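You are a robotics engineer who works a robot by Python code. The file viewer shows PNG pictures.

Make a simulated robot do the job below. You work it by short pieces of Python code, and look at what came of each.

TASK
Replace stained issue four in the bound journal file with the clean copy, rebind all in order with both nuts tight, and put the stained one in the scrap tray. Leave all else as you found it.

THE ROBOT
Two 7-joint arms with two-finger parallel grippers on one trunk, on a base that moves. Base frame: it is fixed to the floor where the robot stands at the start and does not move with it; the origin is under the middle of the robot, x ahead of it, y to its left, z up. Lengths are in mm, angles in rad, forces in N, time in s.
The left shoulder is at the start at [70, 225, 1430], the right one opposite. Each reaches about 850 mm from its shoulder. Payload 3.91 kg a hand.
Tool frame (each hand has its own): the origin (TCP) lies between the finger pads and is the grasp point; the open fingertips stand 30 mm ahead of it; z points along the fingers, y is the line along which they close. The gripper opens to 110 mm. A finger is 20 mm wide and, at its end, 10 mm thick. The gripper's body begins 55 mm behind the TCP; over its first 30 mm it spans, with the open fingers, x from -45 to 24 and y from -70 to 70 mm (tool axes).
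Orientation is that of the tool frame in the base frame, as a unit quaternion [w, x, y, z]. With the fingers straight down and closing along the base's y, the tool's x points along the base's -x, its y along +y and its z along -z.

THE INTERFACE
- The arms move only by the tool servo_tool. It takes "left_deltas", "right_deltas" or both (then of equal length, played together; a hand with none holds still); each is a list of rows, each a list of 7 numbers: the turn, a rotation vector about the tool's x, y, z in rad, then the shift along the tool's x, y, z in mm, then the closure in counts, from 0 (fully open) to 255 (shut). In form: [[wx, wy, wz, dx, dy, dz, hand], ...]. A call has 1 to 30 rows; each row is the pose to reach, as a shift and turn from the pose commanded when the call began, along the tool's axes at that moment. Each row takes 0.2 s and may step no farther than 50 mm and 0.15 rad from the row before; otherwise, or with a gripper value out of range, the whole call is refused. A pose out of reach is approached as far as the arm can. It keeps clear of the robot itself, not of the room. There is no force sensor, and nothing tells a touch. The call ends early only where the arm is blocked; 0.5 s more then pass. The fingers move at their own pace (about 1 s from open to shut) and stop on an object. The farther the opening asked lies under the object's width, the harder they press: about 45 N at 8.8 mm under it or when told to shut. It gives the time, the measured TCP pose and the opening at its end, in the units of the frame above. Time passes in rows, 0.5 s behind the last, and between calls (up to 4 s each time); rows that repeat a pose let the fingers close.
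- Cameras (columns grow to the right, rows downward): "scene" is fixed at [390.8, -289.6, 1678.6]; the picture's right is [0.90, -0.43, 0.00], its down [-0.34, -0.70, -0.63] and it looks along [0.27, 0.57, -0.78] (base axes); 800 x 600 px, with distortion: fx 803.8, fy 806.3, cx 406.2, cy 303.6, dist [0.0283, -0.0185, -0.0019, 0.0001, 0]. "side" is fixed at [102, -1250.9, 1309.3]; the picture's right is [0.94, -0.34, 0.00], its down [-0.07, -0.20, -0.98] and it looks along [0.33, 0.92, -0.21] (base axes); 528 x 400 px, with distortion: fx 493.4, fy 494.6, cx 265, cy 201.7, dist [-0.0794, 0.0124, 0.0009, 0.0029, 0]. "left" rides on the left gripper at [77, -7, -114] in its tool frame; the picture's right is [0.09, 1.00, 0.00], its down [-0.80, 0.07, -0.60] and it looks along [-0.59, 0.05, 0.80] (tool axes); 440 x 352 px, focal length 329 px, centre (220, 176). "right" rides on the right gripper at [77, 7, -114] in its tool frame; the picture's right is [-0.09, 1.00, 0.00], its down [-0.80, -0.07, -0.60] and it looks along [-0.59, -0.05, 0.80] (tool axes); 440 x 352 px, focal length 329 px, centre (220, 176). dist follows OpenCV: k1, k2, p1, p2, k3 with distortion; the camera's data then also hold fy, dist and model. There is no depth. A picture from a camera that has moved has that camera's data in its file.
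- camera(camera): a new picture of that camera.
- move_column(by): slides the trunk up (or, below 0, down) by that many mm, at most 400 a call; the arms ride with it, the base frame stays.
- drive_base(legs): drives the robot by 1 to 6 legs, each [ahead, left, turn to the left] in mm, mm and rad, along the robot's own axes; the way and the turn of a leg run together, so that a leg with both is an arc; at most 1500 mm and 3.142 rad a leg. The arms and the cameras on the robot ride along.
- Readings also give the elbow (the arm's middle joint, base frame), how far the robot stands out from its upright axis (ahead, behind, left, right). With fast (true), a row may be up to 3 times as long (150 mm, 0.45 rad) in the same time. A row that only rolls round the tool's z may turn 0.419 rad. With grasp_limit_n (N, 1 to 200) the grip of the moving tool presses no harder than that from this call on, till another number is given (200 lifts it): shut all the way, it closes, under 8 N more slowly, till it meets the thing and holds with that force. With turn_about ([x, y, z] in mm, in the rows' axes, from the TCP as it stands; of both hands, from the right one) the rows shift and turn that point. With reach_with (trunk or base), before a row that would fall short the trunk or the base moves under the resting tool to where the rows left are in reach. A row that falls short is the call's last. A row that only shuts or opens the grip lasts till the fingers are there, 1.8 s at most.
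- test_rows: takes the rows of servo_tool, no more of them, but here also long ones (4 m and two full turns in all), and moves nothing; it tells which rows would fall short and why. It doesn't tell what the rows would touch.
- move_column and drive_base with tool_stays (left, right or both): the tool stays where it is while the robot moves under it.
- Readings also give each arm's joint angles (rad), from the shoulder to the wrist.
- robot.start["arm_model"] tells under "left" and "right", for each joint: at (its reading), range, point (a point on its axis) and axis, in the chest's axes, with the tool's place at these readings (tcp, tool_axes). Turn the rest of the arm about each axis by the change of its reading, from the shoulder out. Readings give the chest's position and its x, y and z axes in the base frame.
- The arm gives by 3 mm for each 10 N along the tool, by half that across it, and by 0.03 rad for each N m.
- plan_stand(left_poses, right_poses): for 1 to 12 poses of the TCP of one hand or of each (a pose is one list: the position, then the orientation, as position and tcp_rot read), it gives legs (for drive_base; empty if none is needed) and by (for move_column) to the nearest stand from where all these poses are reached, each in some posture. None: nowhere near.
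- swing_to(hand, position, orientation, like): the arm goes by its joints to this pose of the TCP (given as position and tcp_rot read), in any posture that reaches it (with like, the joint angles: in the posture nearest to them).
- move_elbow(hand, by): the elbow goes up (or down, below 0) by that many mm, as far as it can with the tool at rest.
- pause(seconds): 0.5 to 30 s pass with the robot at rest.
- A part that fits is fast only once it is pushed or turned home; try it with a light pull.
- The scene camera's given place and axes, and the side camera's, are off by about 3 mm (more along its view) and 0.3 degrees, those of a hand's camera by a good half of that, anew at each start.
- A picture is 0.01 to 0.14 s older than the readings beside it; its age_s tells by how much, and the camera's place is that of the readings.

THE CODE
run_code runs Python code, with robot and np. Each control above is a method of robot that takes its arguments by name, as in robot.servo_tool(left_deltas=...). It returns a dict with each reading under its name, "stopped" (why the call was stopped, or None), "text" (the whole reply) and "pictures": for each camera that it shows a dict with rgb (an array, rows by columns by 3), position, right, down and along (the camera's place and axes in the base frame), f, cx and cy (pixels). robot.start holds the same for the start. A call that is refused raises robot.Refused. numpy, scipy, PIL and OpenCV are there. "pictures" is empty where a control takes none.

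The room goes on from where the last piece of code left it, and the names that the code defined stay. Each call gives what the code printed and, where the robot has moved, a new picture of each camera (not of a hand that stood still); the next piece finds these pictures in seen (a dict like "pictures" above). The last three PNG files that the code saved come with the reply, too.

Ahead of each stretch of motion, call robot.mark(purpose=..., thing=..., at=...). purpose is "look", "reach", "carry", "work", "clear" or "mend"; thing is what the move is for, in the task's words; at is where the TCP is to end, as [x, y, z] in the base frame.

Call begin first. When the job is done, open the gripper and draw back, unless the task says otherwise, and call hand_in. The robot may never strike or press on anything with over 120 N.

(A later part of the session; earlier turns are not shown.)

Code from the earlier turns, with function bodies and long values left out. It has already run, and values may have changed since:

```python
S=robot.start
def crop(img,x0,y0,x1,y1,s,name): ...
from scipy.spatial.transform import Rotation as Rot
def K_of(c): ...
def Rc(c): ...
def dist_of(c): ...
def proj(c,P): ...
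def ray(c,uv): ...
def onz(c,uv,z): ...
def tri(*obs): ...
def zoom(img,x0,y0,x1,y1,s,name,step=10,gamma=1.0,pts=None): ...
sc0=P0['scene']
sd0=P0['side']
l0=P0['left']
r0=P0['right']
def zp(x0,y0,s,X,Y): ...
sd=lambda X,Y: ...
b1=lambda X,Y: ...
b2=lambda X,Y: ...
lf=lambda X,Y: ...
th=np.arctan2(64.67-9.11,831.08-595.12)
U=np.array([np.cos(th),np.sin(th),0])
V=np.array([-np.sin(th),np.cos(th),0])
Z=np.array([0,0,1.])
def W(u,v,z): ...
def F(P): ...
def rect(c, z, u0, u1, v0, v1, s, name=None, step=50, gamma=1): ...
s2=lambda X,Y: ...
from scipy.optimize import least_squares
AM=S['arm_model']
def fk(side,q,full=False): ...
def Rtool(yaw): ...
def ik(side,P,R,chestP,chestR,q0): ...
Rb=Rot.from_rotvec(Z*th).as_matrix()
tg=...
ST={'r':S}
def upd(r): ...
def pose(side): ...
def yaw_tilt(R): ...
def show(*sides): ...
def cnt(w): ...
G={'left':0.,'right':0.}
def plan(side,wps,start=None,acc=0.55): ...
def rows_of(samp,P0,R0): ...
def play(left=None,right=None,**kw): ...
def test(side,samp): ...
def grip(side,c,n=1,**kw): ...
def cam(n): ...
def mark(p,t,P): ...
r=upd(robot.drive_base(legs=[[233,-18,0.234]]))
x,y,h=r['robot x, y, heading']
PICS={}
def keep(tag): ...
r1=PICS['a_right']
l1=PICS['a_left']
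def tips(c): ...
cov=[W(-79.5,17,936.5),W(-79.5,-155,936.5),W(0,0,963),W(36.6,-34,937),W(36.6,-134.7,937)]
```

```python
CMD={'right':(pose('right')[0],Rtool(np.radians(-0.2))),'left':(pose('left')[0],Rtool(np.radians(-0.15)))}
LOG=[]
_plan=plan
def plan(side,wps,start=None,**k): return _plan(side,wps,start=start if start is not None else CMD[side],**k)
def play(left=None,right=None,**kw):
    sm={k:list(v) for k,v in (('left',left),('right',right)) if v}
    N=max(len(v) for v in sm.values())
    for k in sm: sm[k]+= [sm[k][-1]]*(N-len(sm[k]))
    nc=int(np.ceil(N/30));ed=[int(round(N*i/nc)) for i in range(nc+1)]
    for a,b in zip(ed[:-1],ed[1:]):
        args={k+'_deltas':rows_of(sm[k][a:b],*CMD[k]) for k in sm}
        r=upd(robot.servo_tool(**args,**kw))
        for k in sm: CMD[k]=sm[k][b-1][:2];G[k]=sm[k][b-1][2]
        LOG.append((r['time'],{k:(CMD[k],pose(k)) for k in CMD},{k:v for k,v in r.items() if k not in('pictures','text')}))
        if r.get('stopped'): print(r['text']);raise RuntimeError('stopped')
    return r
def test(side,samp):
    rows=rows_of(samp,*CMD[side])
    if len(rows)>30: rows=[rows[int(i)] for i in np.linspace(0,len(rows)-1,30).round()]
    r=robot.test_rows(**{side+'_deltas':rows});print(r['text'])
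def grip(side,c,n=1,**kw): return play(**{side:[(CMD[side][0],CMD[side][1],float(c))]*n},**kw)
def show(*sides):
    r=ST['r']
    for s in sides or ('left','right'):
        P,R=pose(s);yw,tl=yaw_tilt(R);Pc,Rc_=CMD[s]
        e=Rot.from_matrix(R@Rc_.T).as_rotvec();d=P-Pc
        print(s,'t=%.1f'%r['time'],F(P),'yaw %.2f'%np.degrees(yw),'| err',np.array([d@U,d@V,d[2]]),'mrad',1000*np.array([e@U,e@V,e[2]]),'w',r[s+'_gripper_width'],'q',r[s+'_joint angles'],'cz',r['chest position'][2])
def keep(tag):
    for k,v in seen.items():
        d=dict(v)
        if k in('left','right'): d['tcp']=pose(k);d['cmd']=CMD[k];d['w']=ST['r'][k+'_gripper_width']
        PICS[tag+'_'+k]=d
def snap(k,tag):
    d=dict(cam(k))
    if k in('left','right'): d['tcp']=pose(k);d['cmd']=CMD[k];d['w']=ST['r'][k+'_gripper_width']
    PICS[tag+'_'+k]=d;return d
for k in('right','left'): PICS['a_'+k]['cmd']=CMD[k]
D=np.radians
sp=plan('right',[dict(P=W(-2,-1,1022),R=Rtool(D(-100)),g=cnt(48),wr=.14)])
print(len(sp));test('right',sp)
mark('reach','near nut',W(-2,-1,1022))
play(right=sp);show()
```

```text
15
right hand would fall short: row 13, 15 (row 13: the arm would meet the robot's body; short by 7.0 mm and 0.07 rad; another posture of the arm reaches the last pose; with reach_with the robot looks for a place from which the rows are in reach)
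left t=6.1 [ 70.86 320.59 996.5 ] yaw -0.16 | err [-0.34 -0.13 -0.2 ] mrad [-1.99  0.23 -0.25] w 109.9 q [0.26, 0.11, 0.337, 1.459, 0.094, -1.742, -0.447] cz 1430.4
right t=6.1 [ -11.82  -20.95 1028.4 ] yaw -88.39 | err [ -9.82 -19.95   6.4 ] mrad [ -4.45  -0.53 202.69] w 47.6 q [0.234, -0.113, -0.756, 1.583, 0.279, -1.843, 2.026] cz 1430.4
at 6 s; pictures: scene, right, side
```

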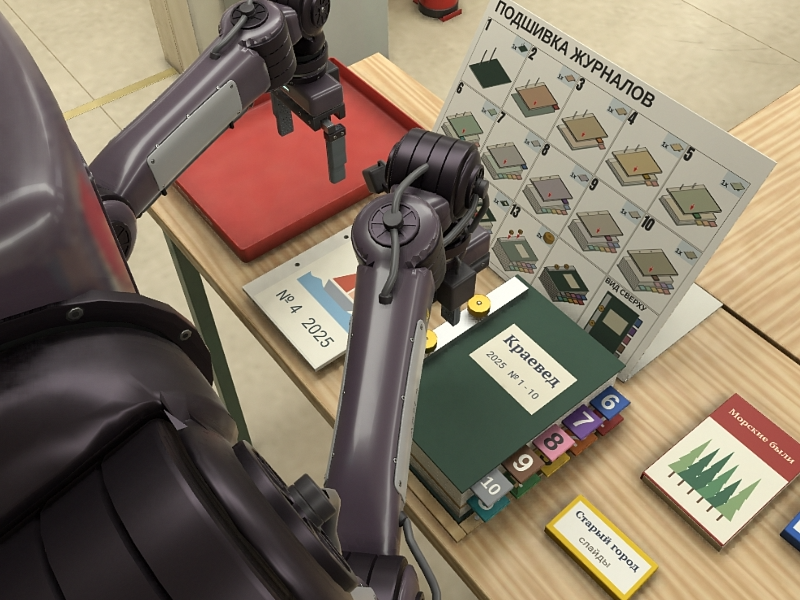

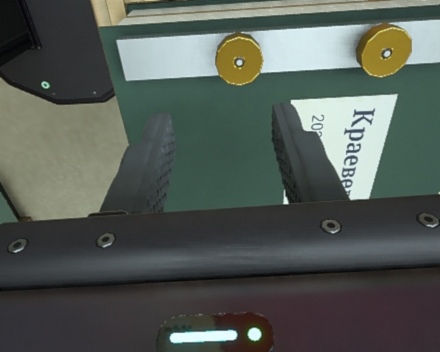

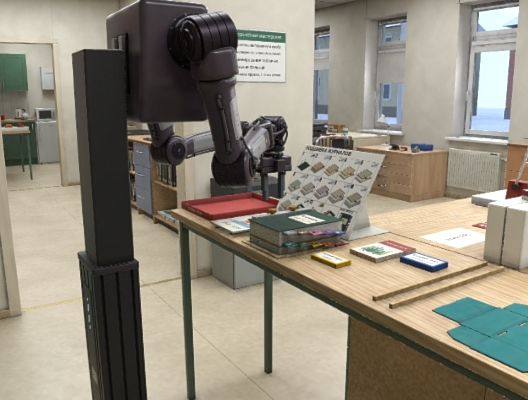

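```python
print(ST['r']['text']);keep('b')
CMD['right']=pose('right');PICS['b_right']['cmd']=CMD['right']
def quat(R):
    q=Rot.from_matrix(R).as_quat();return [float(q[3]),float(q[0]),float(q[1]),float(q[2])]
def ps(u,v,z,yw): return [float(x) for x in W(u,v,z)]+quat(Rtool(D(yw)))
for k,(s,u,v,z,yw) in tg.items():
    print(k,end=': ');test(s,[(W(u,v,z),Rtool(yw),0)])
r=robot.plan_stand(right_poses=[ps(0,0,981,0),ps(82,0,981,0),ps(-22,78,905,90),ps(-78,-642,903,90),ps(90,-642,930,90),ps(123,-168,1010,90)]);print(r['text'])
```

```text
time: 6.1
left_position: [632.6, 506.5, 996.5]
left_tcp_rot: [0.0, -0.114, 0.994, -0.001]
left_gripper_width: 109.9
left_joint angles: [0.26, 0.11, 0.337, 1.459, 0.094, -1.742, -0.447]
left_elbow: [333.3, 301.3, 1147.4]
right_position: [630.4, 155.1, 1028.4]
right_tcp_rot: [0.002, 0.61, 0.793, -0.001]
right_gripper_width: 47.6
right_joint angles: [0.234, -0.113, -0.756, 1.583, 0.279, -1.843, 2.026]
right_elbow: [422.7, -129.8, 1149.2]
right hand out of reach, approached as far as the arm can: row 13 (row 13: the arm would meet the robot's body; short by 7.0 mm and 0.07 rad)
right joints allow a turn about the tool's z of: [1.571, -0.175]
trunk travel left (down, up): [-925.0, 15.0]
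robot x, y, heading: [233.8, 11.3, 0.229]
stands out: [552.0, 265.0, 466.0, 284.0]
chest position: [237.0, 11.1, 1430.4]
chest axes: [[0.9742, 0.2259, -0.0035], [-0.2259, 0.9742, -0.0016], [0.0031, 0.0023, 1.0]]
nutN: right hand would fall short: row 1 (row 1: the arm would meet the robot's body; short by 34.0 mm and 1.065 rad; another posture of the arm reaches the last pose; with reach_with the robot looks for a place from which the rows are in reach)
nutF: right hand would fall short: row 1 (row 1: the arm would meet the robot's body; short by 87.0 mm and 1.257 rad; another posture of the arm reaches the last pose; with reach_with the robot looks for a place from which the rows are in reach)
nutpark: every row is in reach
tab10: right hand would fall short: row 1 (row 1: the arm would meet the robot's body; short by 58.0 mm and 1.082 rad; another posture of the arm reaches the last pose; with reach_with the robot looks for a place from which the rows are in reach)
tab10up: right hand would fall short: row 1 (row 1: the arm would meet the robot's body; short by 64.0 mm and 1.309 rad; another posture of the arm reaches the last pose; with reach_with the robot looks for a place from which the rows are in reach)
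tab6: every row is in reach
tab6up: right hand would fall short: row 1 (row 1: the arm would meet the robot's body; short by 93.0 mm and 1.449 rad; another posture of the arm reaches the last pose; with reach_with the robot looks for a place from which the rows are in reach)
park10: right hand would fall short: row 1 (row 1: the arm would meet the robot's body; short by 329.0 mm and 1.606 rad; another posture of the arm reaches the last pose; with reach_with the robot looks for a place from which the rows are in reach)
park6: right hand would fall short: row 1 (row 1: the arm would meet the robot's body; short by 337.0 mm and 1.641 rad; another posture of the arm reaches the last pose; with reach_with the robot looks for a place from which the rows are in reach)
clean: right hand would fall short: row 1 (row 1: the arm would meet the robot's body; short by 141.0 mm and 2.775 rad; the last pose is in reach with the trunk moved by -100.0 mm; with reach_with the robot looks for a place from which the rows are in reach)
cleanup: right hand would fall short: row 1 (row 1: the arm would meet the robot's body; short by 75.0 mm and 2.304 rad; another posture of the arm reaches the last pose; with reach_with the robot looks for a place from which the rows are in reach)
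Ltab4: left hand would fall short: row 1 (row 1: the arm would meet the other arm; short by 284.0 mm and 0.89 rad; the last pose is in reach with the trunk moved by -100.0 mm; with reach_with the robot looks for a place from which the rows are in reach)
Ltab4up: left hand would fall short: row 1 (row 1: the arm would meet the other arm; short by 280.0 mm and 0.89 rad; another posture of the arm reaches the last pose; with reach_with the robot looks for a place from which the rows are in reach)
Ltray: every row is in reach
legs: [[225.0, 0.0, 0.0]]
by: 0.0
at 6 s; pictures: scene, side
```

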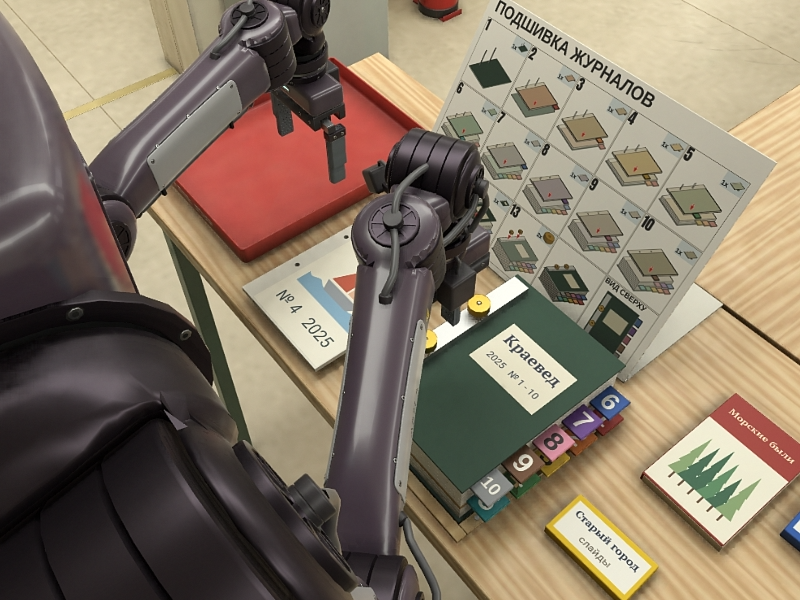

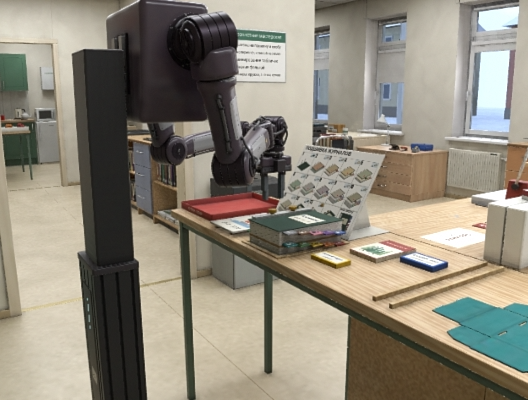

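```python
def ik2(side,P,R,chestP,chestR,q0,j2min=-0.06,fix=None):
    rg=np.array(AM[side]['range']).copy();rg[1,0]=j2min
    Pl=chestR.T@(P-chestP);Rl=chestR.T@R
    mid=rg.mean(1);half=(rg[:,1]-rg[:,0])/2
    def f(q):
        T,A=fk(side,q);reg=0.3*((q-mid)/half)**5;reg[1]=0.5*(q[1]-0.25)
        return np.r_[(T-Pl),300*Rot.from_matrix(A@Rl.T).as_rotvec(),reg,0 if fix is None else 300*(q[fix[0]]-fix[1])]
    r=least_squares(f,np.clip(q0,rg[:,0]+.01,rg[:,1]-.01),bounds=(rg[:,0],rg[:,1]))
    return r.x,np.linalg.norm(r.fun[:6]),np.min(np.minimum(r.x-rg[:,0],rg[:,1]-r.x))
for bu,bv,cz in [(-430,-70,1430),(-430,-70,1370),(-400,-70,1400)]:
    print(bu,bv,cz)
    for k,(s,u,v,z,yw) in tg.items():
        best=None
        for q0 in([.5,.1,-1,1.2,.9,-1.7,0],[.5,.1,-.5,1.2,-.5,-1.7,0],[.3,.3,.5,1.2,-.5,-1.7,0]):
            q,e,m=ik2(s,W(u,v,z),Rtool(yw),W(bu+4,bv,cz),Rb,np.array(q0))
            if best is None or e<best[1]-.1: best=(q,e,m)
        print('  ',k,best[0],round(best[1],1),round(best[2],2))
```

```text
-430 -70 1430
   nutN [ 0.22 -0.06 -0.87  1.53  0.48 -1.72  0.39] 35.0 0.0
   nutF [ 1.13 -0.06 -1.47  0.87 -1.32 -0.4   2.42] 21.5 0.0
   nutpark [-0.14  0.1  -0.07  1.65 -0.96 -1.46  1.04] 0.0 0.16
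   tab10 [-0.06  0.11 -0.55  1.77  0.58 -1.68 -1.59] 0.0 0.17
   tab10up [-0.04  0.14 -0.53  1.92  0.4  -1.83 -1.41] 0.0 0.17
   tab6 [ 0.66  0.06 -0.43  0.8  -1.07 -1.23 -0.2 ] 0.0 0.12
   tab6up [ 0.45 -0.06 -0.45  1.27  0.74 -1.76 -1.87] 9.7 0.0
   park10 [ 0.11  0.29  0.9   1.17 -0.72 -1.44 -1.78] 0.0 0.35
   park6 [ 0.65  0.45  0.49  0.54 -0.04 -1.32 -2.18] 0.0 0.51
   clean [ 0.76 -0.06 -1.34  1.05 -1.14 -0.78  0.78] 51.0 0.0
   cleanup [ 0.24 -0.06 -1.03  1.6   0.41 -1.72 -0.94] 72.1 0.0
   Ltab4 [ 0.85 -0.06 -1.36  0.96 -1.22 -0.7   0.8 ] 19.3 0.0
   Ltab4up [ 0.32 -0.06 -1.01  1.55  0.78 -1.82 -1.34] 45.3 0.0
   Ltray [ 0.26  0.27  0.4   1.08 -0.76 -1.38 -1.28] 0.0 0.33
-430 -70 1370
   nutN [ 0.5  -0.06 -1.1   1.47  1.17 -2.01 -0.08] 16.7 0.0
   nutF [ 0.6  -0.06 -1.03  1.36  1.26 -2.01 -0.27] 60.7 0.0
   nutpark [-0.18  0.15 -0.39  1.87  0.7  -1.68 -0.29] 0.0 0.21
   tab10 [-0.04  0.14 -0.53  1.93  0.38 -1.85 -1.4 ] 0.0 0.16
   tab10up [ 0.    0.12 -0.5   2.04  0.27 -2.   -1.31] 0.0 0.0
   tab6 [ 0.61 -0.06 -0.11  0.95 -1.29 -1.56 -0.16] 0.0 0.0
   tab6up [ 0.48 -0.05 -0.4   1.39  0.46 -1.89 -1.63] 0.0 0.01
   park10 [ 0.2   0.22  1.04  1.34 -0.84 -1.66 -1.79] 0.0 0.28
   park6 [ 0.58  0.42  0.54  0.82 -0.18 -1.53 -2.06] 0.0 0.48
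   clean [ 0.2  -0.06 -0.9   1.47 -0.25 -1.51 -0.41] 71.1 0.0
   cleanup [ 0.5  -0.06 -1.22  1.61  1.05 -2.01 -1.38] 65.1 0.0
   Ltab4 [ 1.03 -0.06 -1.49  1.09 -1.37 -0.52  1.06] 12.2 0.0
   Ltab4up [ 0.49 -0.06 -1.1   1.56  1.02 -2.01 -1.48] 31.9 0.0
   Ltray [ 0.3   0.16  0.58  1.25 -0.93 -1.61 -1.24] 0.0 0.22
-400 -70 1400
   nutN [ 0.49 -0.06 -1.21  1.42  1.37 -2.01 -0.19] 11.1 0.0
   nutF [ 0.56 -0.06 -1.1   1.34  1.39 -2.01 -0.33] 53.7 0.0
   nutpark [-0.28  0.11 -0.37  1.86  0.72 -1.56 -0.34] 0.0 0.17
   tab10 [-0.14  0.18 -0.56  1.95  0.41 -1.75 -1.4 ] 0.0 0.24
   tab10up [-0.11  0.17 -0.53  2.08  0.27 -1.91 -1.28] 0.0 0.1
   tab6 [ 0.42 -0.06 -0.13  1.15 -1.01 -1.57 -0.42] 0.0 0.0
   tab6up [ 0.37 -0.02 -0.43  1.47  0.5  -1.86 -1.64] 0.0 0.04
   park10 [ 0.11  0.22  1.06  1.32 -0.92 -1.57 -1.73] 0.0 0.28
   park6 [ 0.48  0.4   0.61  0.89 -0.24 -1.5  -2.05] 0.0 0.46
   clean [ 0.83 -0.06 -1.42  1.16 -1.27 -0.73  1.  ] 42.3 0.0
   cleanup [ 0.35 -0.06 -1.19  1.64  0.83 -1.89 -1.2 ] 56.9 0.0
   Ltab4 [ 0.91 -0.06 -1.45  1.09 -1.34 -0.64  1.03] 8.2 0.0
   Ltab4up [ 0.48 -0.06 -1.19  1.52  1.17 -2.01 -1.54] 22.3 0.0
   Ltray [ 0.2   0.18  0.57  1.28 -0.96 -1.52 -1.2 ] 0.0 0.24
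at 6 s; pictures: none, as the robot has not moved
```

```python
def Rtilt(yaw,tu=0,tv=0):
    # tilt the fingers toward +U by tu, toward +V by tv
    return Rot.from_rotvec(U*tv-V*tu).as_matrix()@Rtool(yaw)
tg={'nutN':('right',0,0,985,Rtool(0)),'nutF':('right',82,0,985,Rtool(0)),'nutFup':('right',82,0,1025,Rtool(0)),'nutpark':('right',-60,-240,895,Rtool(0)),
'tab10':('right',-45,-168,955,Rtool(D(90))),'tab10up':('right',-45,-168,1015,Rtool(D(90))),'tab6':('right',123,-168,925,Rtool(D(90))),'tab6up':('right',123,-168,1015,Rtool(D(90))),
'park10':('right',-70,-464,903,Rtool(0)),'park10up':('right',-70,-464,980,Rtool(0)),'park6':('right',-70,-632,930,Rtool(0)),'park6up':('right',-70,-632,980,Rtool(0)),'clean':('right',-22,78,905,Rtool(D(90))),'cleanup':('right',-22,78,1010,Rtool(D(90))),
'cover':('right',-5,-353,895,Rtool(0)),'obs':('left',41,100,1030,Rtilt(D(-90),0,D(-25)))}
for bu,bv,cz in [(-410,85,1430),(-410,100,1430),(-390,100,1430)]:
    print(bu,bv,cz)
    for k,(s,u,v,z,R) in tg.items():
        best=None
        for q0 in([.5,.1,-1,1.2,.9,-1.7,0],[.5,.1,-.5,1.2,-.5,-1.7,0],[.3,.3,.5,1.2,-.5,-1.7,0]):
            q,e,m=ik2(s,W(u,v,z),R,W(bu+4,bv,cz),Rb,np.array(q0),j2min=-.08)
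            if best is None or e<best[1]-.1: best=(q,e,m)
        print('  ',k,best[0],round(best[1],1),round(best[2],2))
rb=PICS['b_right']
zoom(rb['rgb'],100,0,440,150,4,'a.png',pts=np.r_[proj(rb,[W(0,0,963),W(82,0,963)]),tips(rb)],gamma=.8)
```

```text
-410 85 1430
   nutN [ 0.04  0.1  -0.57  1.76  0.54 -1.77  0.04] 0.0 0.18
   nutF [ 0.26 -0.04 -0.47  1.45  0.58 -1.73 -0.1 ] 0.0 0.04
   nutFup [ 0.29  0.   -0.49  1.55  0.53 -1.84 -0.04] 0.0 0.08
   nutpark [-0.18  0.04  0.44  1.65 -1.07 -1.44  0.63] 0.0 0.12
   tab10 [-0.24  0.09 -0.11  1.9   0.67 -1.67 -2.11] 0.0 0.17
   tab10up [-0.24  0.15 -0.09  2.07  0.48 -1.84 -1.91] 0.0 0.17
   tab6 [ 0.41  0.16  0.05  1.07 -1.02 -1.43 -0.67] 0.0 0.24
   tab6up [ 0.31  0.07 -0.08  1.46  0.42 -1.79 -1.93] 0.0 0.15
   park10 [ 0.22  0.11  0.81  1.26  0.84 -1.45 -1.65] 0.0 0.19
   park10up [ 0.06  0.17  0.71  1.55  0.56 -1.73 -1.28] 0.0 0.25
   park6 [ 0.46  0.6   0.95  0.6   0.28 -1.33 -1.34] 0.0 0.57
   park6up [ 0.41  0.57  0.92  0.83  0.34 -1.51 -1.37] 0.0 0.5
   clean [ 0.13 -0.   -0.51  1.4  -0.9  -1.49 -0.17] 0.0 0.08
   cleanup [ 0.11  0.05 -0.76  1.76  0.44 -1.83 -1.25] 0.0 0.13
   cover [ 0.07  0.2   0.59  1.31 -0.97 -1.42  0.35] 0.0 0.28
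   obs [ 1.48  0.52 -2.    1.68 -0.71  0.06  1.13] 0.0 0.57
-410 100 1430
   nutN [ 0.02  0.11 -0.54  1.78  0.54 -1.77  0.  ] 0.0 0.19
   nutF [ 0.25 -0.02 -0.45  1.47  0.6  -1.73 -0.15] 0.0 0.06
   nutFup [ 0.27  0.02 -0.46  1.57  0.52 -1.85 -0.06] 0.0 0.1
   nutpark [-0.17  0.04  0.49  1.64 -1.07 -1.44  0.59] 0.0 0.12
   tab10 [-0.24  0.08 -0.06  1.9   0.66 -1.67 -2.16] 0.0 0.16
   tab10up [-0.24  0.14 -0.05  2.06  0.5  -1.84 -1.97] 0.0 0.16
   tab6 [ 0.41  0.17  0.08  1.07 -1.01 -1.43 -0.71] 0.0 0.25
   tab6up [ 0.31  0.08 -0.04  1.46  0.4  -1.79 -1.95] 0.0 0.16
   park10 [ 0.25  0.14  0.84  1.21  0.84 -1.44 -1.68] 0.0 0.22
   park10up [ 0.09  0.19  0.76  1.51  0.49 -1.72 -1.25] 0.0 0.27
   park6 [ 0.5   0.69  0.92  0.45  0.17 -1.27 -1.25] 0.0 0.41
   park6up [ 0.46  0.63  0.92  0.72  0.32 -1.47 -1.37] 0.0 0.54
   clean [ 0.1   0.01 -0.47  1.44 -0.89 -1.5  -0.22] 0.0 0.09
   cleanup [ 0.09  0.07 -0.73  1.79  0.44 -1.83 -1.27] 0.0 0.15
   cover [ 0.08  0.22  0.62  1.28 -0.94 -1.42  0.3 ] 0.0 0.3
   obs [ 1.45  0.49 -1.95  1.65 -0.75  0.04  1.14] 0.0 0.57
-390 100 1430
   nutN [-0.04  0.13 -0.55  1.84  0.5  -1.77  0.06] 0.0 0.21
   nutF [ 0.2   0.02 -0.48  1.55  0.62 -1.75 -0.14] 0.0 0.1
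   nutFup [ 0.21  0.04 -0.48  1.65  0.49 -1.86 -0.01] 0.0 0.12
   nutpark [-0.22  0.02  0.51  1.69 -1.09 -1.43  0.59] 0.0 0.1
   tab10 [-0.31  0.08 -0.06  1.95  0.7  -1.66 -2.18] 0.0 0.16
   tab10up [-0.31  0.15 -0.05  2.12  0.53 -1.83 -1.99] 0.0 0.18
   tab6 [ 0.32  0.13  0.15  1.18 -1.01 -1.48 -0.74] 0.0 0.21
   tab6up [ 0.25  0.09 -0.04  1.54  0.41 -1.81 -1.95] 0.0 0.17
   park10 [ 0.21  0.12  0.87  1.27  0.85 -1.45 -1.72] 0.0 0.2
   park10up [ 0.05  0.17  0.78  1.55  0.55 -1.73 -1.33] 0.0 0.25
   park6 [ 0.44  0.65  0.98  0.56  0.23 -1.32 -1.33] 0.0 0.53
   park6up [ 0.39  0.6   0.97  0.8   0.29 -1.5  -1.37] 0.0 0.51
   clean [-0.03  0.04 -0.54  1.57 -0.37 -1.53 -0.66] 0.0 0.12
   cleanup [ 0.04  0.1  -0.75  1.85  0.4  -1.83 -1.21] 0.0 0.17
   cover [ 0.04  0.19  0.66  1.34 -0.98 -1.43  0.3 ] 0.0 0.27
   obs [ 1.47  0.5  -2.    1.73 -0.71  0.01  1.18] 0.0 0.57
at 6 s; pictures: a.png
```

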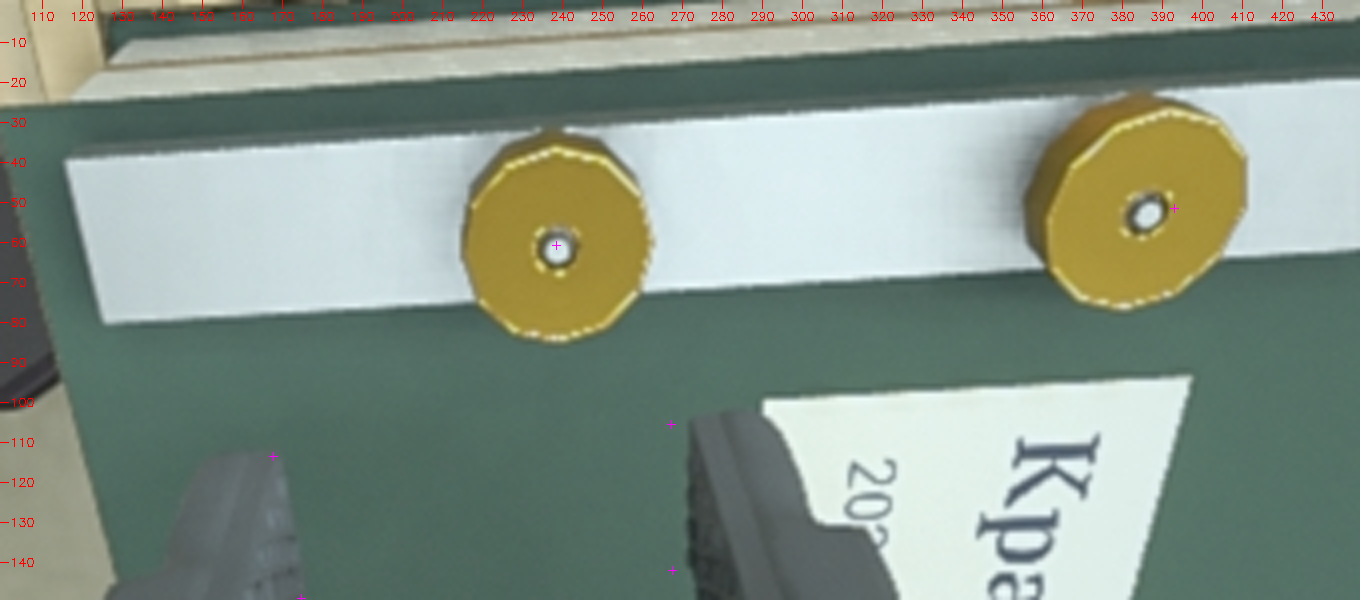

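```python
mark('reach','near nut',pose('right')[0])
r=upd(robot.drive_base(legs=[[30,165,0.0]],tool_stays='right'))
print(r['text'])
x,y,h=r['robot x, y, heading'];print(F([x,y,0]),h-th)
CMD['right']=pose('right');CMD['left']=pose('left');show()
```

```text
time: 10.1
left_position: [624.9, 671.0, 997.1]
left_tcp_rot: [0.0, -0.114, 0.994, -0.001]
left_gripper_width: 109.9
left_joint angles: [0.262, 0.11, 0.339, 1.457, 0.094, -1.742, -0.447]
left_elbow: [327.8, 467.9, 1148.8]
right_position: [631.0, 153.4, 1028.3]
right_tcp_rot: [0.002, 0.61, 0.793, -0.001]
right_gripper_width: 47.6
right_joint angles: [-0.068, 0.106, -0.424, 1.981, 0.208, -1.881, 1.772]
right_elbow: [346.0, -50.1, 1131.4]
trunk travel left (down, up): [-925.0, 15.0]
robot x, y, heading: [225.0, 175.8, 0.224]
stands out: [552.0, 265.0, 465.0, 312.0]
chest position: [227.3, 175.3, 1430.6]
chest axes: [[0.9744, 0.2247, -0.0029], [-0.2247, 0.9744, -0.0008], [0.0026, 0.0014, 1.0]]
[-401.68   92.12    0.  ] -0.00725128851557888
left t=10.1 [101.07 482.48 997.1 ] yaw -0.16 | err [0. 0. 0.] mrad [0. 0. 0.] w 109.9 q [0.262, 0.11, 0.339, 1.457, 0.094, -1.742, -0.447] cz 1430.6
right t=10.1 [ -11.62  -22.74 1028.3 ] yaw -88.39 | err [0. 0. 0.] mrad [0. 0. 0.] w 47.6 q [-0.068, 0.106, -0.424, 1.981, 0.208, -1.881, 1.772] cz 1430.6
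at 10 s; pictures: scene, left, side
```

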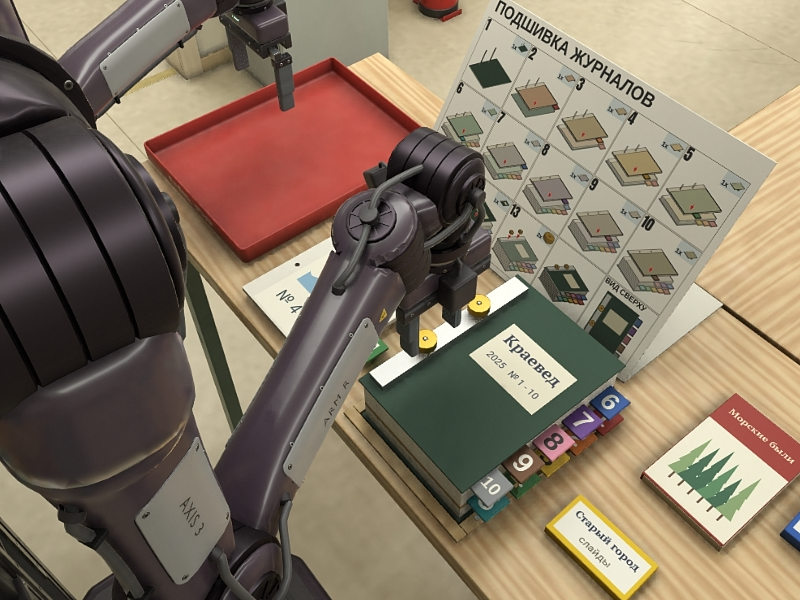

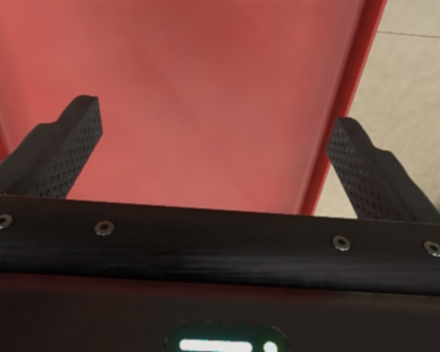

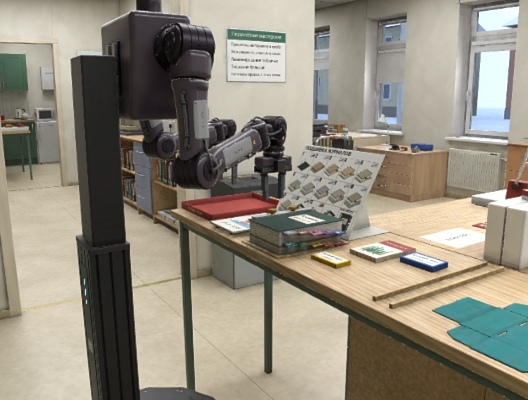

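```python
keep('c');snap('right','c')
def ok(side,samp):
    rows=rows_of(samp,*CMD[side])
    if len(rows)>30: rows=[rows[int(i)] for i in np.linspace(0,len(rows)-1,30).round()]
    t=robot.test_rows(**{side+'_deltas':rows})['text']
    if 'every row is in reach' not in t: print(t);raise RuntimeError('test failed')
    return samp
def go(side,wps,**kw): return play(**{side:ok(side,plan(side,wps))},**kw)
mark('reach','near nut',W(-2,0,1002))
go('right',[dict(P=W(-2,0,1002),R=Rtool(D(-135)),g=cnt(48),wr=.14)]);show()
print(ST['r']['text'])
```

```text
left t=11.9 [101.41 482.6  996.9 ] yaw -0.16 | err [ 0.34  0.13 -0.2 ] mrad [0. 0. 0.] w 109.9 q [0.262, 0.11, 0.337, 1.459, 0.094, -1.742, -0.447] cz 1430.6
right t=11.9 [  -2.28   -1.83 1002.  ] yaw -134.94 | err [-0.28 -1.83  0.  ] mrad [2.21 6.87 1.05] w 47.6 q [0.016, 0.136, -0.576, 1.855, 0.522, -1.827, 2.423] cz 1430.6
time: 11.9
left_position: [625.2, 671.2, 996.9]
left_tcp_rot: [0.0, -0.114, 0.994, -0.001]
left_gripper_width: 109.9
left_joint angles: [0.262, 0.11, 0.337, 1.459, 0.094, -1.742, -0.447]
left_elbow: [327.8, 467.9, 1148.8]
right_position: [635.3, 175.9, 1002.0]
right_tcp_rot: [-0.002, 0.873, 0.487, -0.003]
right_gripper_width: 47.6
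right_joint angles: [0.016, 0.136, -0.576, 1.855, 0.522, -1.827, 2.423]
right_elbow: [371.8, -56.1, 1133.4]
right joints allow a turn about the tool's z of: [1.047, -2.443]
trunk travel left (down, up): [-925.0, 15.0]
robot x, y, heading: [225.1, 175.7, 0.224]
stands out: [552.0, 265.0, 466.0, 320.0]
chest position: [227.8, 175.4, 1430.6]
chest axes: [[0.9744, 0.2246, -0.0033], [-0.2246, 0.9744, -0.0009], [0.003, 0.0016, 1.0]]
at 12 s; pictures: scene, right, side
```

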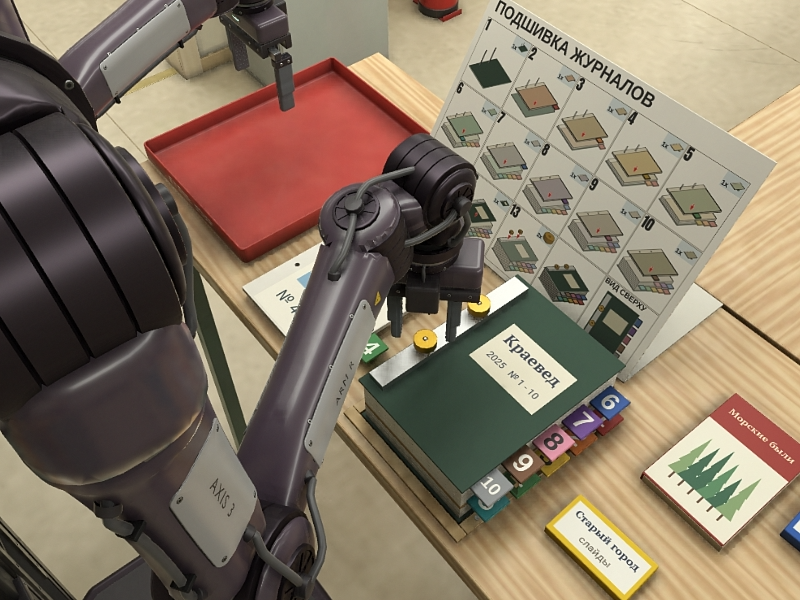

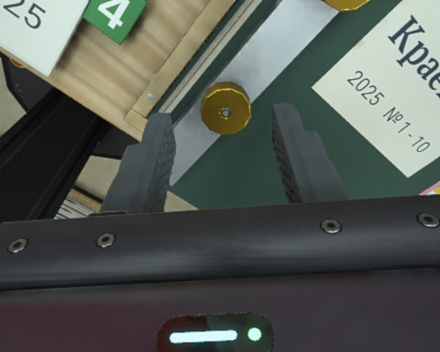

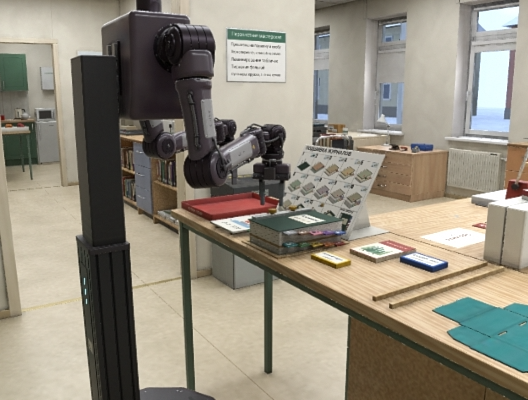

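```python
keep('d');rd=PICS['d_right'];rc=PICS['c_right']
zoom(rd['rgb'],0,0,440,215,3,'a.png',step=20,gamma=.8)
zoom(rd['rgb'],140,70,310,200,7,'b.png',gamma=.7,pts=tips(rd))
zoom(rc['rgb'],100,0,440,150,4,'c.png',gamma=.8)
```

```text
at 12 s; pictures: a.png, b.png, c.png
```

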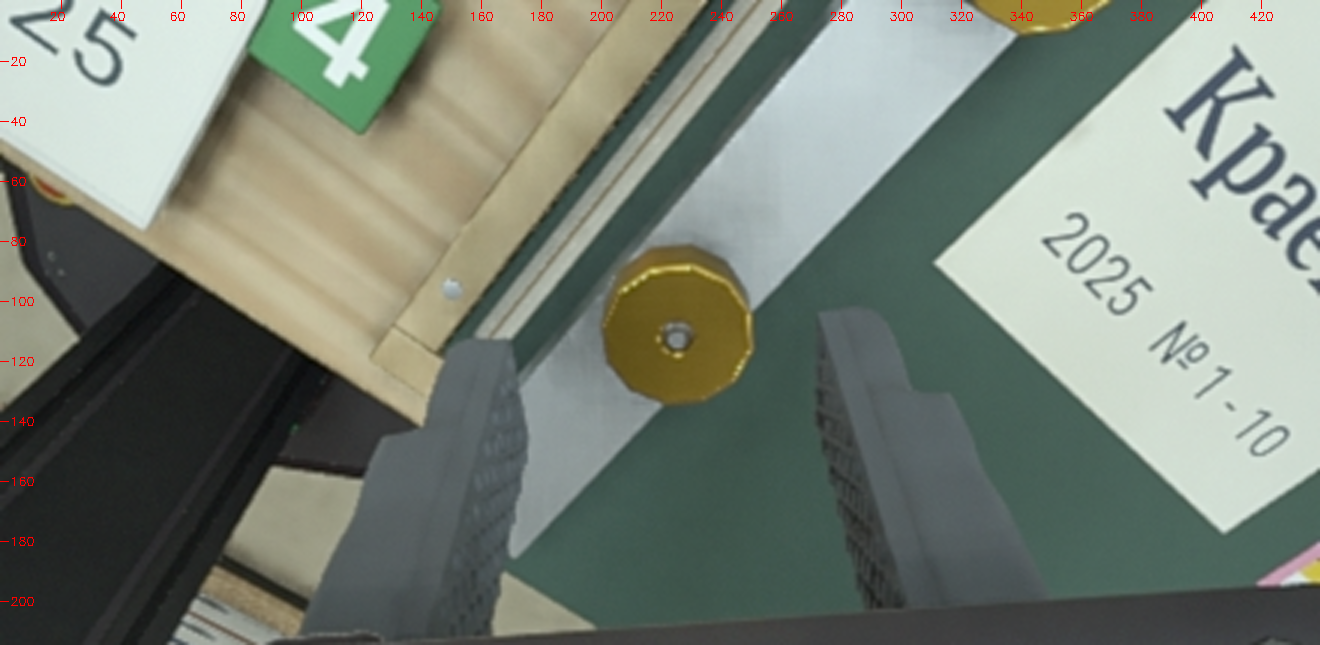

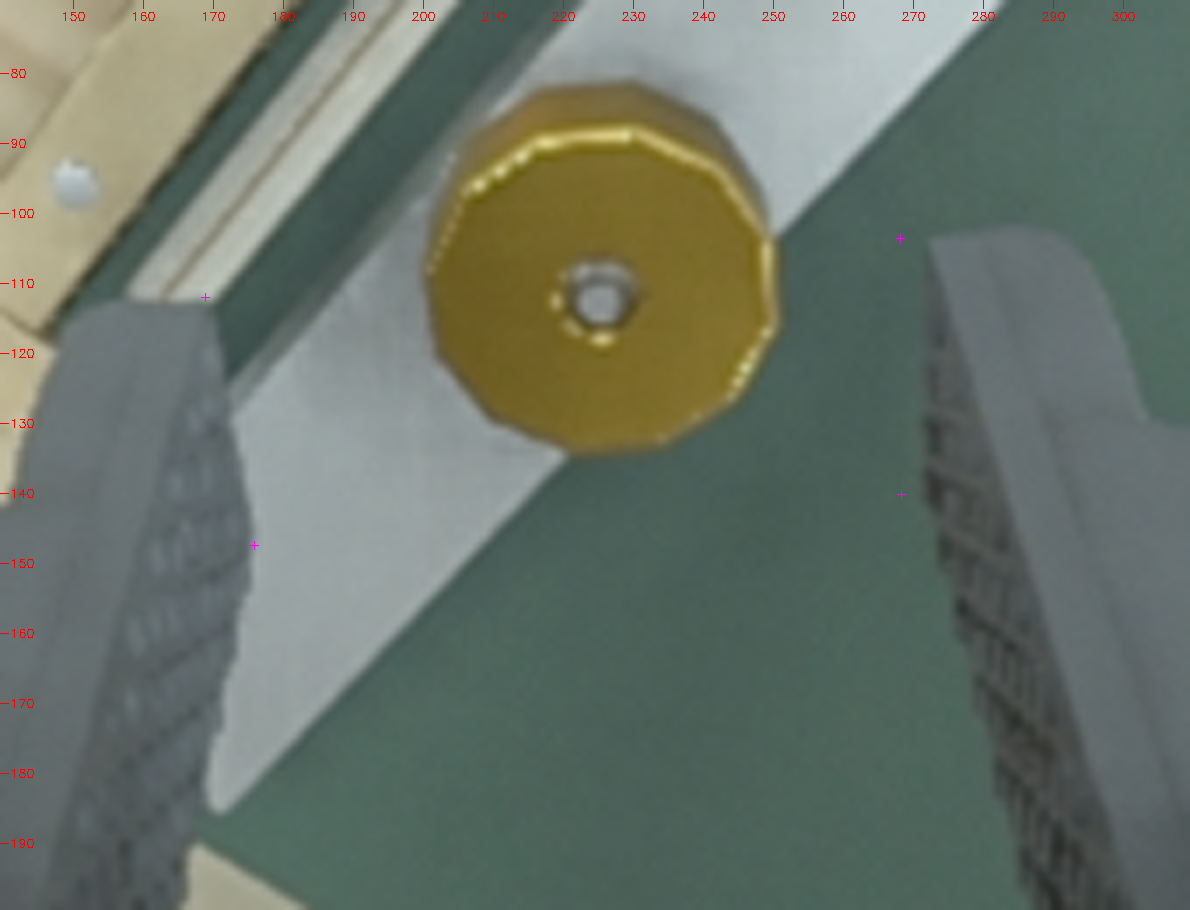

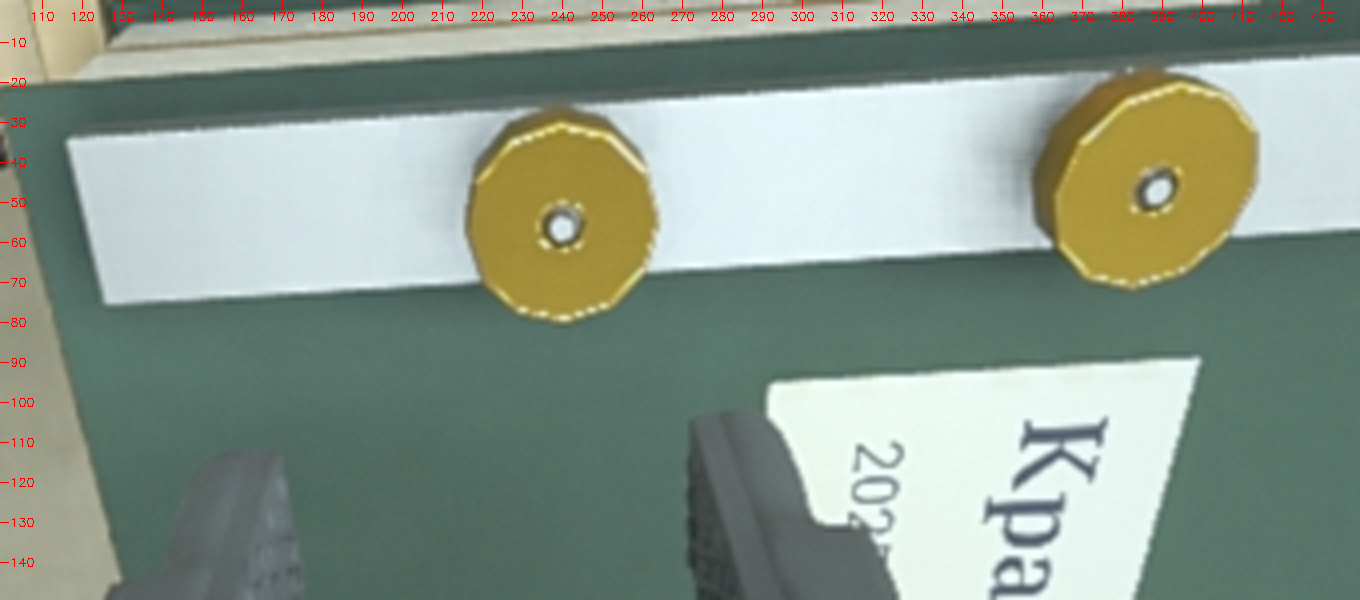

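```python
PICS['0_scene']=sc0;PICS['0_side']=sd0
l0=dict(l0);l0['tcp']=(np.array(S['left_position']),Rot.from_quat(np.roll(S['left_tcp_rot'],-1)).as_matrix());l0['w']=109.9;PICS['0_left']=l0
OBS=[]
def ob(pt,pic,uv,s=0.5): OBS.append((pt,pic,np.array(uv,float),s))
za=lambda X,Y:zp(170,0,5,X,Y);zb=lambda X,Y:zp(100,0,4,X,Y);z3=lambda X,Y:zp(0,0,3,X,Y);z6=lambda X,Y:zp(440,360,6,X,Y);z8=lambda X,Y:zp(335,290,8,X,Y)
for n,l in {
'nutN':[('0_scene',z8(722,387)),('0_side',sd(650,124)),('a_right',za(1273,682)),('b_right',zb(557,249)),('c_right',zb(562,227)),('d_right',zp(140,70,7,601,300))],
'nutF':[('0_scene',z8(1153,102)),('0_side',sd(836,100)),('b_right',zb(1146,214)),('c_right',zb(1156,189))],
'labA':[('0_scene',b1(556,380)),('0_side',sd(790,203)),('d_right',z3(933,263))],
'labB':[('0_scene',b1(808,620)),('0_side',sd(965,262)),('d_right',z3(1224,533)),('a_right',za(404,840))],
'labC':[('0_scene',b1(989,480)),('0_side',sd(1132,230))],
'labD':[('0_scene',b1(737,254)),('b_right',zb(1192,376)),('c_right',zb(1200,357))],
'barNL':[('0_scene',b1(157,453)),('b_right',zb(65,160)),('c_right',zb(67,140))],
'barNR':[('0_scene',b1(212,507)),('a_right',za(1264,198)),('b_right',zb(104,324)),('c_right',zb(105,305)),('d_right',z3(513,559))],
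'covNR':[('0_scene',b1(530,930)),('0_side',sd(712,328)),('a_right',za(238,197))],
'covFR':[('0_scene',b1(1184,424)),('0_side',sd(1292,226))],
'covNL':[('0_scene',b1(117,481)),('0_side',sd(437,220))],
'frNL':[('0_scene',b1(55,612)),('0_side',sd(376,416)),('d_right',z3(370,357))],
'clNR':[('0_scene',b2(428,897)),('0_side',sd(300,338)),('d_right',z3(147,226)),('0_left',lf(30,246))],
'clNL':[('0_scene',b2(62,486)),('0_side',sd(92,236)),('0_left',lf(711,141))],
'clFL':[('0_scene',b2(773,82)),('a_left',z3(399,437))],
'clH1':[('0_scene',b2(337,372)),('0_left',lf(693,437))],
'clH2':[('0_scene',b2(581,235)),('a_left',z3(313,137))],
'clTabN':[('0_scene',z8(250,579)),('d_right',z3(362,131))],
't10N':[('0_scene',z6(290,878)),('a_right',za(78,283))],'t10F':[('0_scene',z6(443,757)),('a_right',za(110,499))],
't9N':[('0_scene',z6(487,735)),('a_right',za(122,545))],'t9F':[('0_scene',z6(632,617)),('a_right',za(150,718))],
't8N':[('0_scene',z6(667,608)),('a_right',za(157,748))],'t8F':[('0_scene',z6(812,492)),('a_right',za(178,897))],
't7N':[('0_scene',z6(845,478)),('a_right',za(187,913))],
't5N':[('0_scene',z6(272,968)),('a_right',za(94,220))],
}.items():
    for p,uv in l: ob(n,p,uv,0.8 if 'side' in p else .5)
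# fingertip corners (tool x, sign y)
TIPS=[('a_right',10,1,za(849,495)),('a_right',-10,1,za(826,680)),('a_right',10,-1,zp(40,60,5,328,293)),('a_right',-10,-1,zp(40,60,5,384,460)),
('d_right',10,1,zp(140,70,7,929,240)),('d_right',10,-1,zp(140,70,7,212,303)),
('a_left',10,-1,z3(293,291)),('a_left',-10,-1,z3(308,402)),('a_left',10,1,z3(1012,351)),('a_left',-10,1,z3(977,453))]
def adj(c,d):
    R=Rot.from_rotvec(d[3:]*1e-3).as_matrix()@Rc(c)
    o=dict(c);o['position']=np.array(c['position'])+Rc(c).T@d[:3];o['right'],o['down'],o['along']=R;return o
def fproj(c,P):
    Q=(np.array(P)-c['position'])@np.array([c['right'],c['down'],c['along']]).T
    x=Q[...,0]/Q[...,2];y=Q[...,1]/Q[...,2];k1,k2,p1,p2,k3=dist_of(c);r2=x*x+y*y;rad=1+k1*r2+k2*r2**2
    return np.stack([c['f']*(x*rad+2*p1*x*y+p2*(r2+2*x*x))+c['cx'],c.get('fy',c['f'])*(y*rad+p1*(r2+2*y*y)+2*p2*x*y)+c['cy']],-1)
def nomcam(side):
    s=1 if side=='right' else -1
    cs=[v for k,v in PICS.items() if k.endswith(side) and 'tcp' in v]
    M=np.mean([Rc(c)@c['tcp'][1] for c in cs],0);u_,_,vt=np.linalg.svd(M);M=u_@vt
    return dict(position=np.array([77,7*s,-114.]),right=M[0],down=M[1],along=M[2],f=329.4,cx=220.,cy=176.)
def BA(verbose=True,half=(-0.5,-0.5)):
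    names=sorted({o[0] for o in OBS});pics=sorted({o[1] for o in OBS if o[1].split('_')[1] in('left','right')})
    X0=np.array([tri(*[(PICS[o[1]],o[2]) for o in OBS if o[0]==n])[0] for n in names])
    cams=['scene','side','left','right'];NOM={s:nomcam(s) for s in('left','right')}
    def unpack(x):
        i=3*len(names);X=x[:i].reshape(-1,3);M=dict(zip(cams,x[i:i+24].reshape(4,6)));i+=24
        E=dict(zip(pics,x[i:i+6*len(pics)].reshape(-1,6)));return X,M,E,x[-4:]
    def f(x):
        X,M,E,ex=unpack(x);C={};res=[]
        for p in {o[1] for o in OBS}:
            c=adj(PICS[p],M[p.split('_')[1]]+(E[p] if p in E else 0));C[p]=c
        for n,p,uv,s in OBS: res.append((fproj(C[p],X[names.index(n)])+ex[2:]*0-uv)/s)
        for p,tx,sy,uv in TIPS:
            sd_=p.split('_')[1];c=adj(NOM[sd_],M[sd_])
            res.append((fproj(c,[tx,sy*(PICS[p]['w']/2+ex[0]),30+ex[1]])-uv)/.8)
        for k in cams: res.append(M[k]/([3,3,6,5,5,5] if k in('scene','side') else [1.7,1.7,3,3,3,3]))
        for p in pics: res.append(E[p]/[.8,.8,.8,2,2,2])
        res.append(ex/[1,.7,1,1])
        return np.concatenate(res)
    x0=np.r_[X0.ravel(),np.zeros(24+6*len(pics)+4)]
    r=least_squares(f,x0,loss='soft_l1',f_scale=2);X,M,E,ex=unpack(r.x)
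    sg=np.sqrt(np.diag(np.linalg.inv(r.jac.T@r.jac)))
    if verbose:
        for i,n in enumerate(names): print(n,F(X[i]),sg[3*i:3*i+3])
        for k in M: print(k,M[k])
        for k in E: print(k,E[k])
        print(ex,'cost',r.cost,len(r.fun)-len(x0))
        for i,o in enumerate(OBS):
            if np.abs(r.fun[2*i:2*i+2]).max()>2: print('res',o[:2],r.fun[2*i:2*i+2])
    return dict(zip(names,X)),M,E,NOM
PT,MO,EO,NOM=BA()
```

```text
barNL [-70.94   9.64 943.25] [0.55 0.58 1.3 ]
barNR [-70.55 -14.19 944.56] [0.51 0.57 1.16]
clFL [141.77 257.66 877.38] [1.26 1.02 2.09]
clH1 [-16.24 244.13 877.06] [1.07 0.97 1.96]
clH2 [ 63.95 243.85 877.31] [0.91 0.92 1.95]
clNL [-92.87 257.78 875.61] [0.82 0.92 2.04]
clNR [-92.32  91.95 876.15] [0.67 0.69 1.34]
clTabN [-38.47  62.41 875.02] [0.64 0.68 1.54]
covFR [ 160.74 -157.74  935.08] [2.25 1.98 3.52]
covNL [-81.44  14.63 933.51] [1.06 2.26 3.5 ]
covNR [ -81.3  -157.37  934.61] [0.76 0.79 2.08]
frNL [-97.22  29.96 861.08] [0.71 0.7  1.49]
labA [ 34.16 -37.14 935.75] [0.57 0.65 1.33]
labB [  34.48 -137.6   935.81] [0.66 0.72 1.29]
labC [ 104.19 -137.19  936.55] [1.92 1.91 3.44]
labD [104.87 -36.79 935.71] [0.88 0.66 1.5 ]
nutF [ 79.31  -1.76 960.28] [0.76 0.61 1.45]
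nutN [ -0.66  -1.98 959.99] [0.47 0.55 1.17]
t10F [ -34.81 -183.17  929.96] [1.02 0.83 2.34]
t10N [ -69.88 -183.06  930.25] [0.87 0.81 2.3 ]
t5N [ -70.35 -183.25  895.84] [0.9  0.85 2.49]
t7N [  68.05 -182.93  908.72] [1.52 0.97 2.57]
t8F [  57.27 -183.38  916.95] [1.45 0.94 2.49]
t8N [  21.34 -183.21  916.67] [1.32 0.9  2.53]
t9F [  11.45 -182.77  923.24] [1.25 0.88 2.42]
t9N [ -23.63 -183.13  923.72] [1.08 0.84 2.39]
scene [-0.29  1.05 -0.85  3.13  0.16 -0.49]
side [ 0.11  0.27 -1.5   1.7   0.21  0.56]
left [ 1.39  1.06  2.56  1.13 -0.15  0.04]
right [-1.23  0.78 -0.54 -0.18 -0.26 -0.22]
0_left [-0.19  0.27 -0.27  0.41  0.57 -0.37]
a_left [-0.07 -0.04  0.07 -0.11  0.06  0.05]
a_right [-0.09  0.45 -0.17  0.49  0.02 -0.  ]
b_right [ 0.19 -0.05  0.01 -0.09 -0.37  0.52]
c_right [-0.31 -0.48  0.01 -0.62  0.72 -0.72]
d_right [-0.11 -0.13  0.31 -0.31 -0.37  0.3 ]
[0.95 0.06 0.   0.  ] cost 12.807074379950832 84
at 12 s; pictures: none, as the robot has not moved
```

```python
def roll(side,P,y0,y1,g,dz=0,step=0.40):
    n=int(np.ceil(abs(y1-y0)/step))
    return [(P+Z*dz*k/n,Rtool(y0+(y1-y0)*k/n),g) for k in range(1,n+1)]
Pn=W(-0.4,-0.2,979.5)
for y0,y1 in[(-135,165),(-150,160),(-150,90)]:
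    test('right',[(Pn,Rtool(D(y0)),200)]+roll('right',Pn,D(y0),D(y1),255))
test('right',[(Pn,Rtool(D(-135)),200)]+roll('right',Pn,D(-135),D(100),255,step=.145))
```

```text
right hand would fall short: row 9, 10, 11, 12, 13, 14, 15 (row 9: the arm would meet the robot's body; short by 0.0 mm and 0.297 rad; another posture of the arm reaches the last pose; with reach_with the robot looks for a place from which the rows are in reach)
right hand would fall short: row 9, 10, 11, 12, 13, 14, 15 (row 9: the arm would meet the robot's body; short by 0.0 mm and 0.122 rad; another posture of the arm reaches the last pose; with reach_with the robot looks for a place from which the rows are in reach)
right hand would fall short: row 9, 10, 11, 12 (row 9: the arm would meet the robot's body; short by 0.0 mm and 0.087 rad; another posture of the arm reaches the last pose; with reach_with the robot looks for a place from which the rows are in reach)
right hand would fall short: row 21, 22, 23, 24, 25, 26, 27, 28, 29, 30 (row 21: the arm would meet the robot's body; short by 0.0 mm and 0.14 rad; another posture of the arm reaches the last pose; with reach_with the robot looks for a place from which the rows are in reach)
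at 12 s; pictures: scene, side
```

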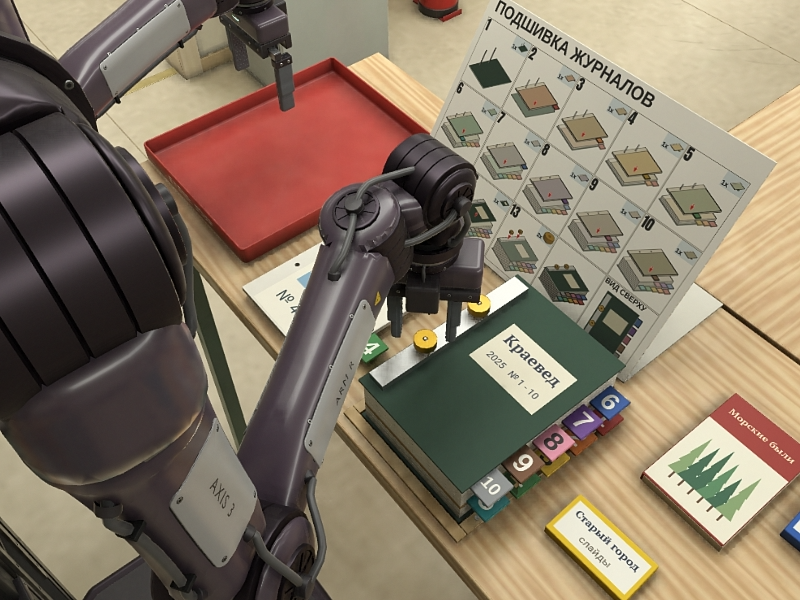

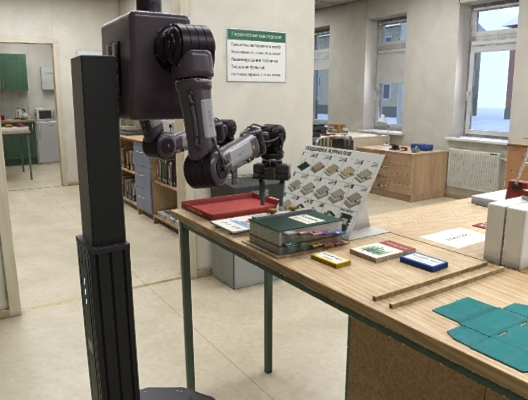

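```python
def chest():
    r=ST['r'];A=np.array(r['chest axes']).T;u_,_,vt=np.linalg.svd(A);return np.array(r['chest position']),u_@vt
def jac(side,q):
    T,A=fk(side,q);J=np.zeros((6,7))
    for i in range(7):
        d=np.array(q,float);d[i]+=1e-5;T2,A2=fk(side,d)
        J[:3,i]=(T2-T)/1e-5/1000;J[3:,i]=Rot.from_matrix(A2@A.T).as_rotvec()/1e-5
    return T,A,J
def sim(side,q,samp,wt=np.ones(7),ch=None,sub=2):
    cp,cR=ch or chest();q=np.array(q,float);out=[]
    T,A=fk(side,q)
    for P,R,g in samp:
        Pl=cR.T@(P-cp);Rl=cR.T@R
        for it in range(sub+2):
            T,A,J=jac(side,q);e=np.r_[(Pl-T)/1000,Rot.from_matrix(Rl@A.T).as_rotvec()]
            if it<sub: e=e/(sub-it)
            Jw=J*wt;q=q+wt*(Jw.T@np.linalg.solve(Jw@Jw.T+1e-7*np.eye(6),e))
        out.append(q.copy())
    return np.array(out)
qc=[-0.068,0.106,-0.424,1.981,0.208,-1.881,1.772]
sp=_plan('right',[dict(P=W(-2,0,1002),R=Rtool(D(-135)))],start=(W(-11.6,-22.7,1028.3),Rtool(D(-88.4))))
print(sim('right',qc,sp)[-1],ST['r']['right_joint angles'])
qd=ST['r']['right_joint angles']
sp=[(Pn,Rtool(D(-135)),200)]+roll('right',Pn,D(-135),D(165),255)
print(sim('right',qd,sp))
for by in (30,60,100):
    pass
```

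```text
[ 0.03  0.12 -0.57  1.83  0.51 -1.82  2.43] [0.016, 0.136, -0.576, 1.855, 0.522, -1.827, 2.423]
[[ 0.01  0.1  -0.56  1.77  0.52 -1.75  2.4 ]
 [-0.02  0.08 -0.51  1.78  0.37 -1.74  2.13]
 [-0.04  0.06 -0.46  1.79  0.21 -1.74  1.86]
 [-0.05  0.03 -0.41  1.8   0.05 -1.74  1.58]
 [-0.06  0.   -0.36  1.79 -0.1  -1.74  1.31]
 [-0.07 -0.02 -0.31  1.79 -0.26 -1.74  1.04]
 [-0.07 -0.06 -0.26  1.78 -0.42 -1.75  0.77]
 [-0.06 -0.09 -0.21  1.77 -0.57 -1.75  0.5 ]
 [-0.05 -0.12 -0.16  1.75 -0.73 -1.77  0.23]
 [-0.04 -0.16 -0.11  1.73 -0.88 -1.78 -0.04]
 [-0.02 -0.2  -0.06  1.71 -1.02 -1.81 -0.32]
 [-0.   -0.24 -0.01  1.68 -1.16 -1.84 -0.61]
 [ 0.01 -0.29  0.05  1.66 -1.29 -1.87 -0.91]
 [ 0.03 -0.33  0.1   1.63 -1.4  -1.91 -1.22]
 [ 0.05 -0.38  0.16  1.61 -1.49 -1.95 -1.54]]
at 12 s; pictures: none, as the robot has not moved
```

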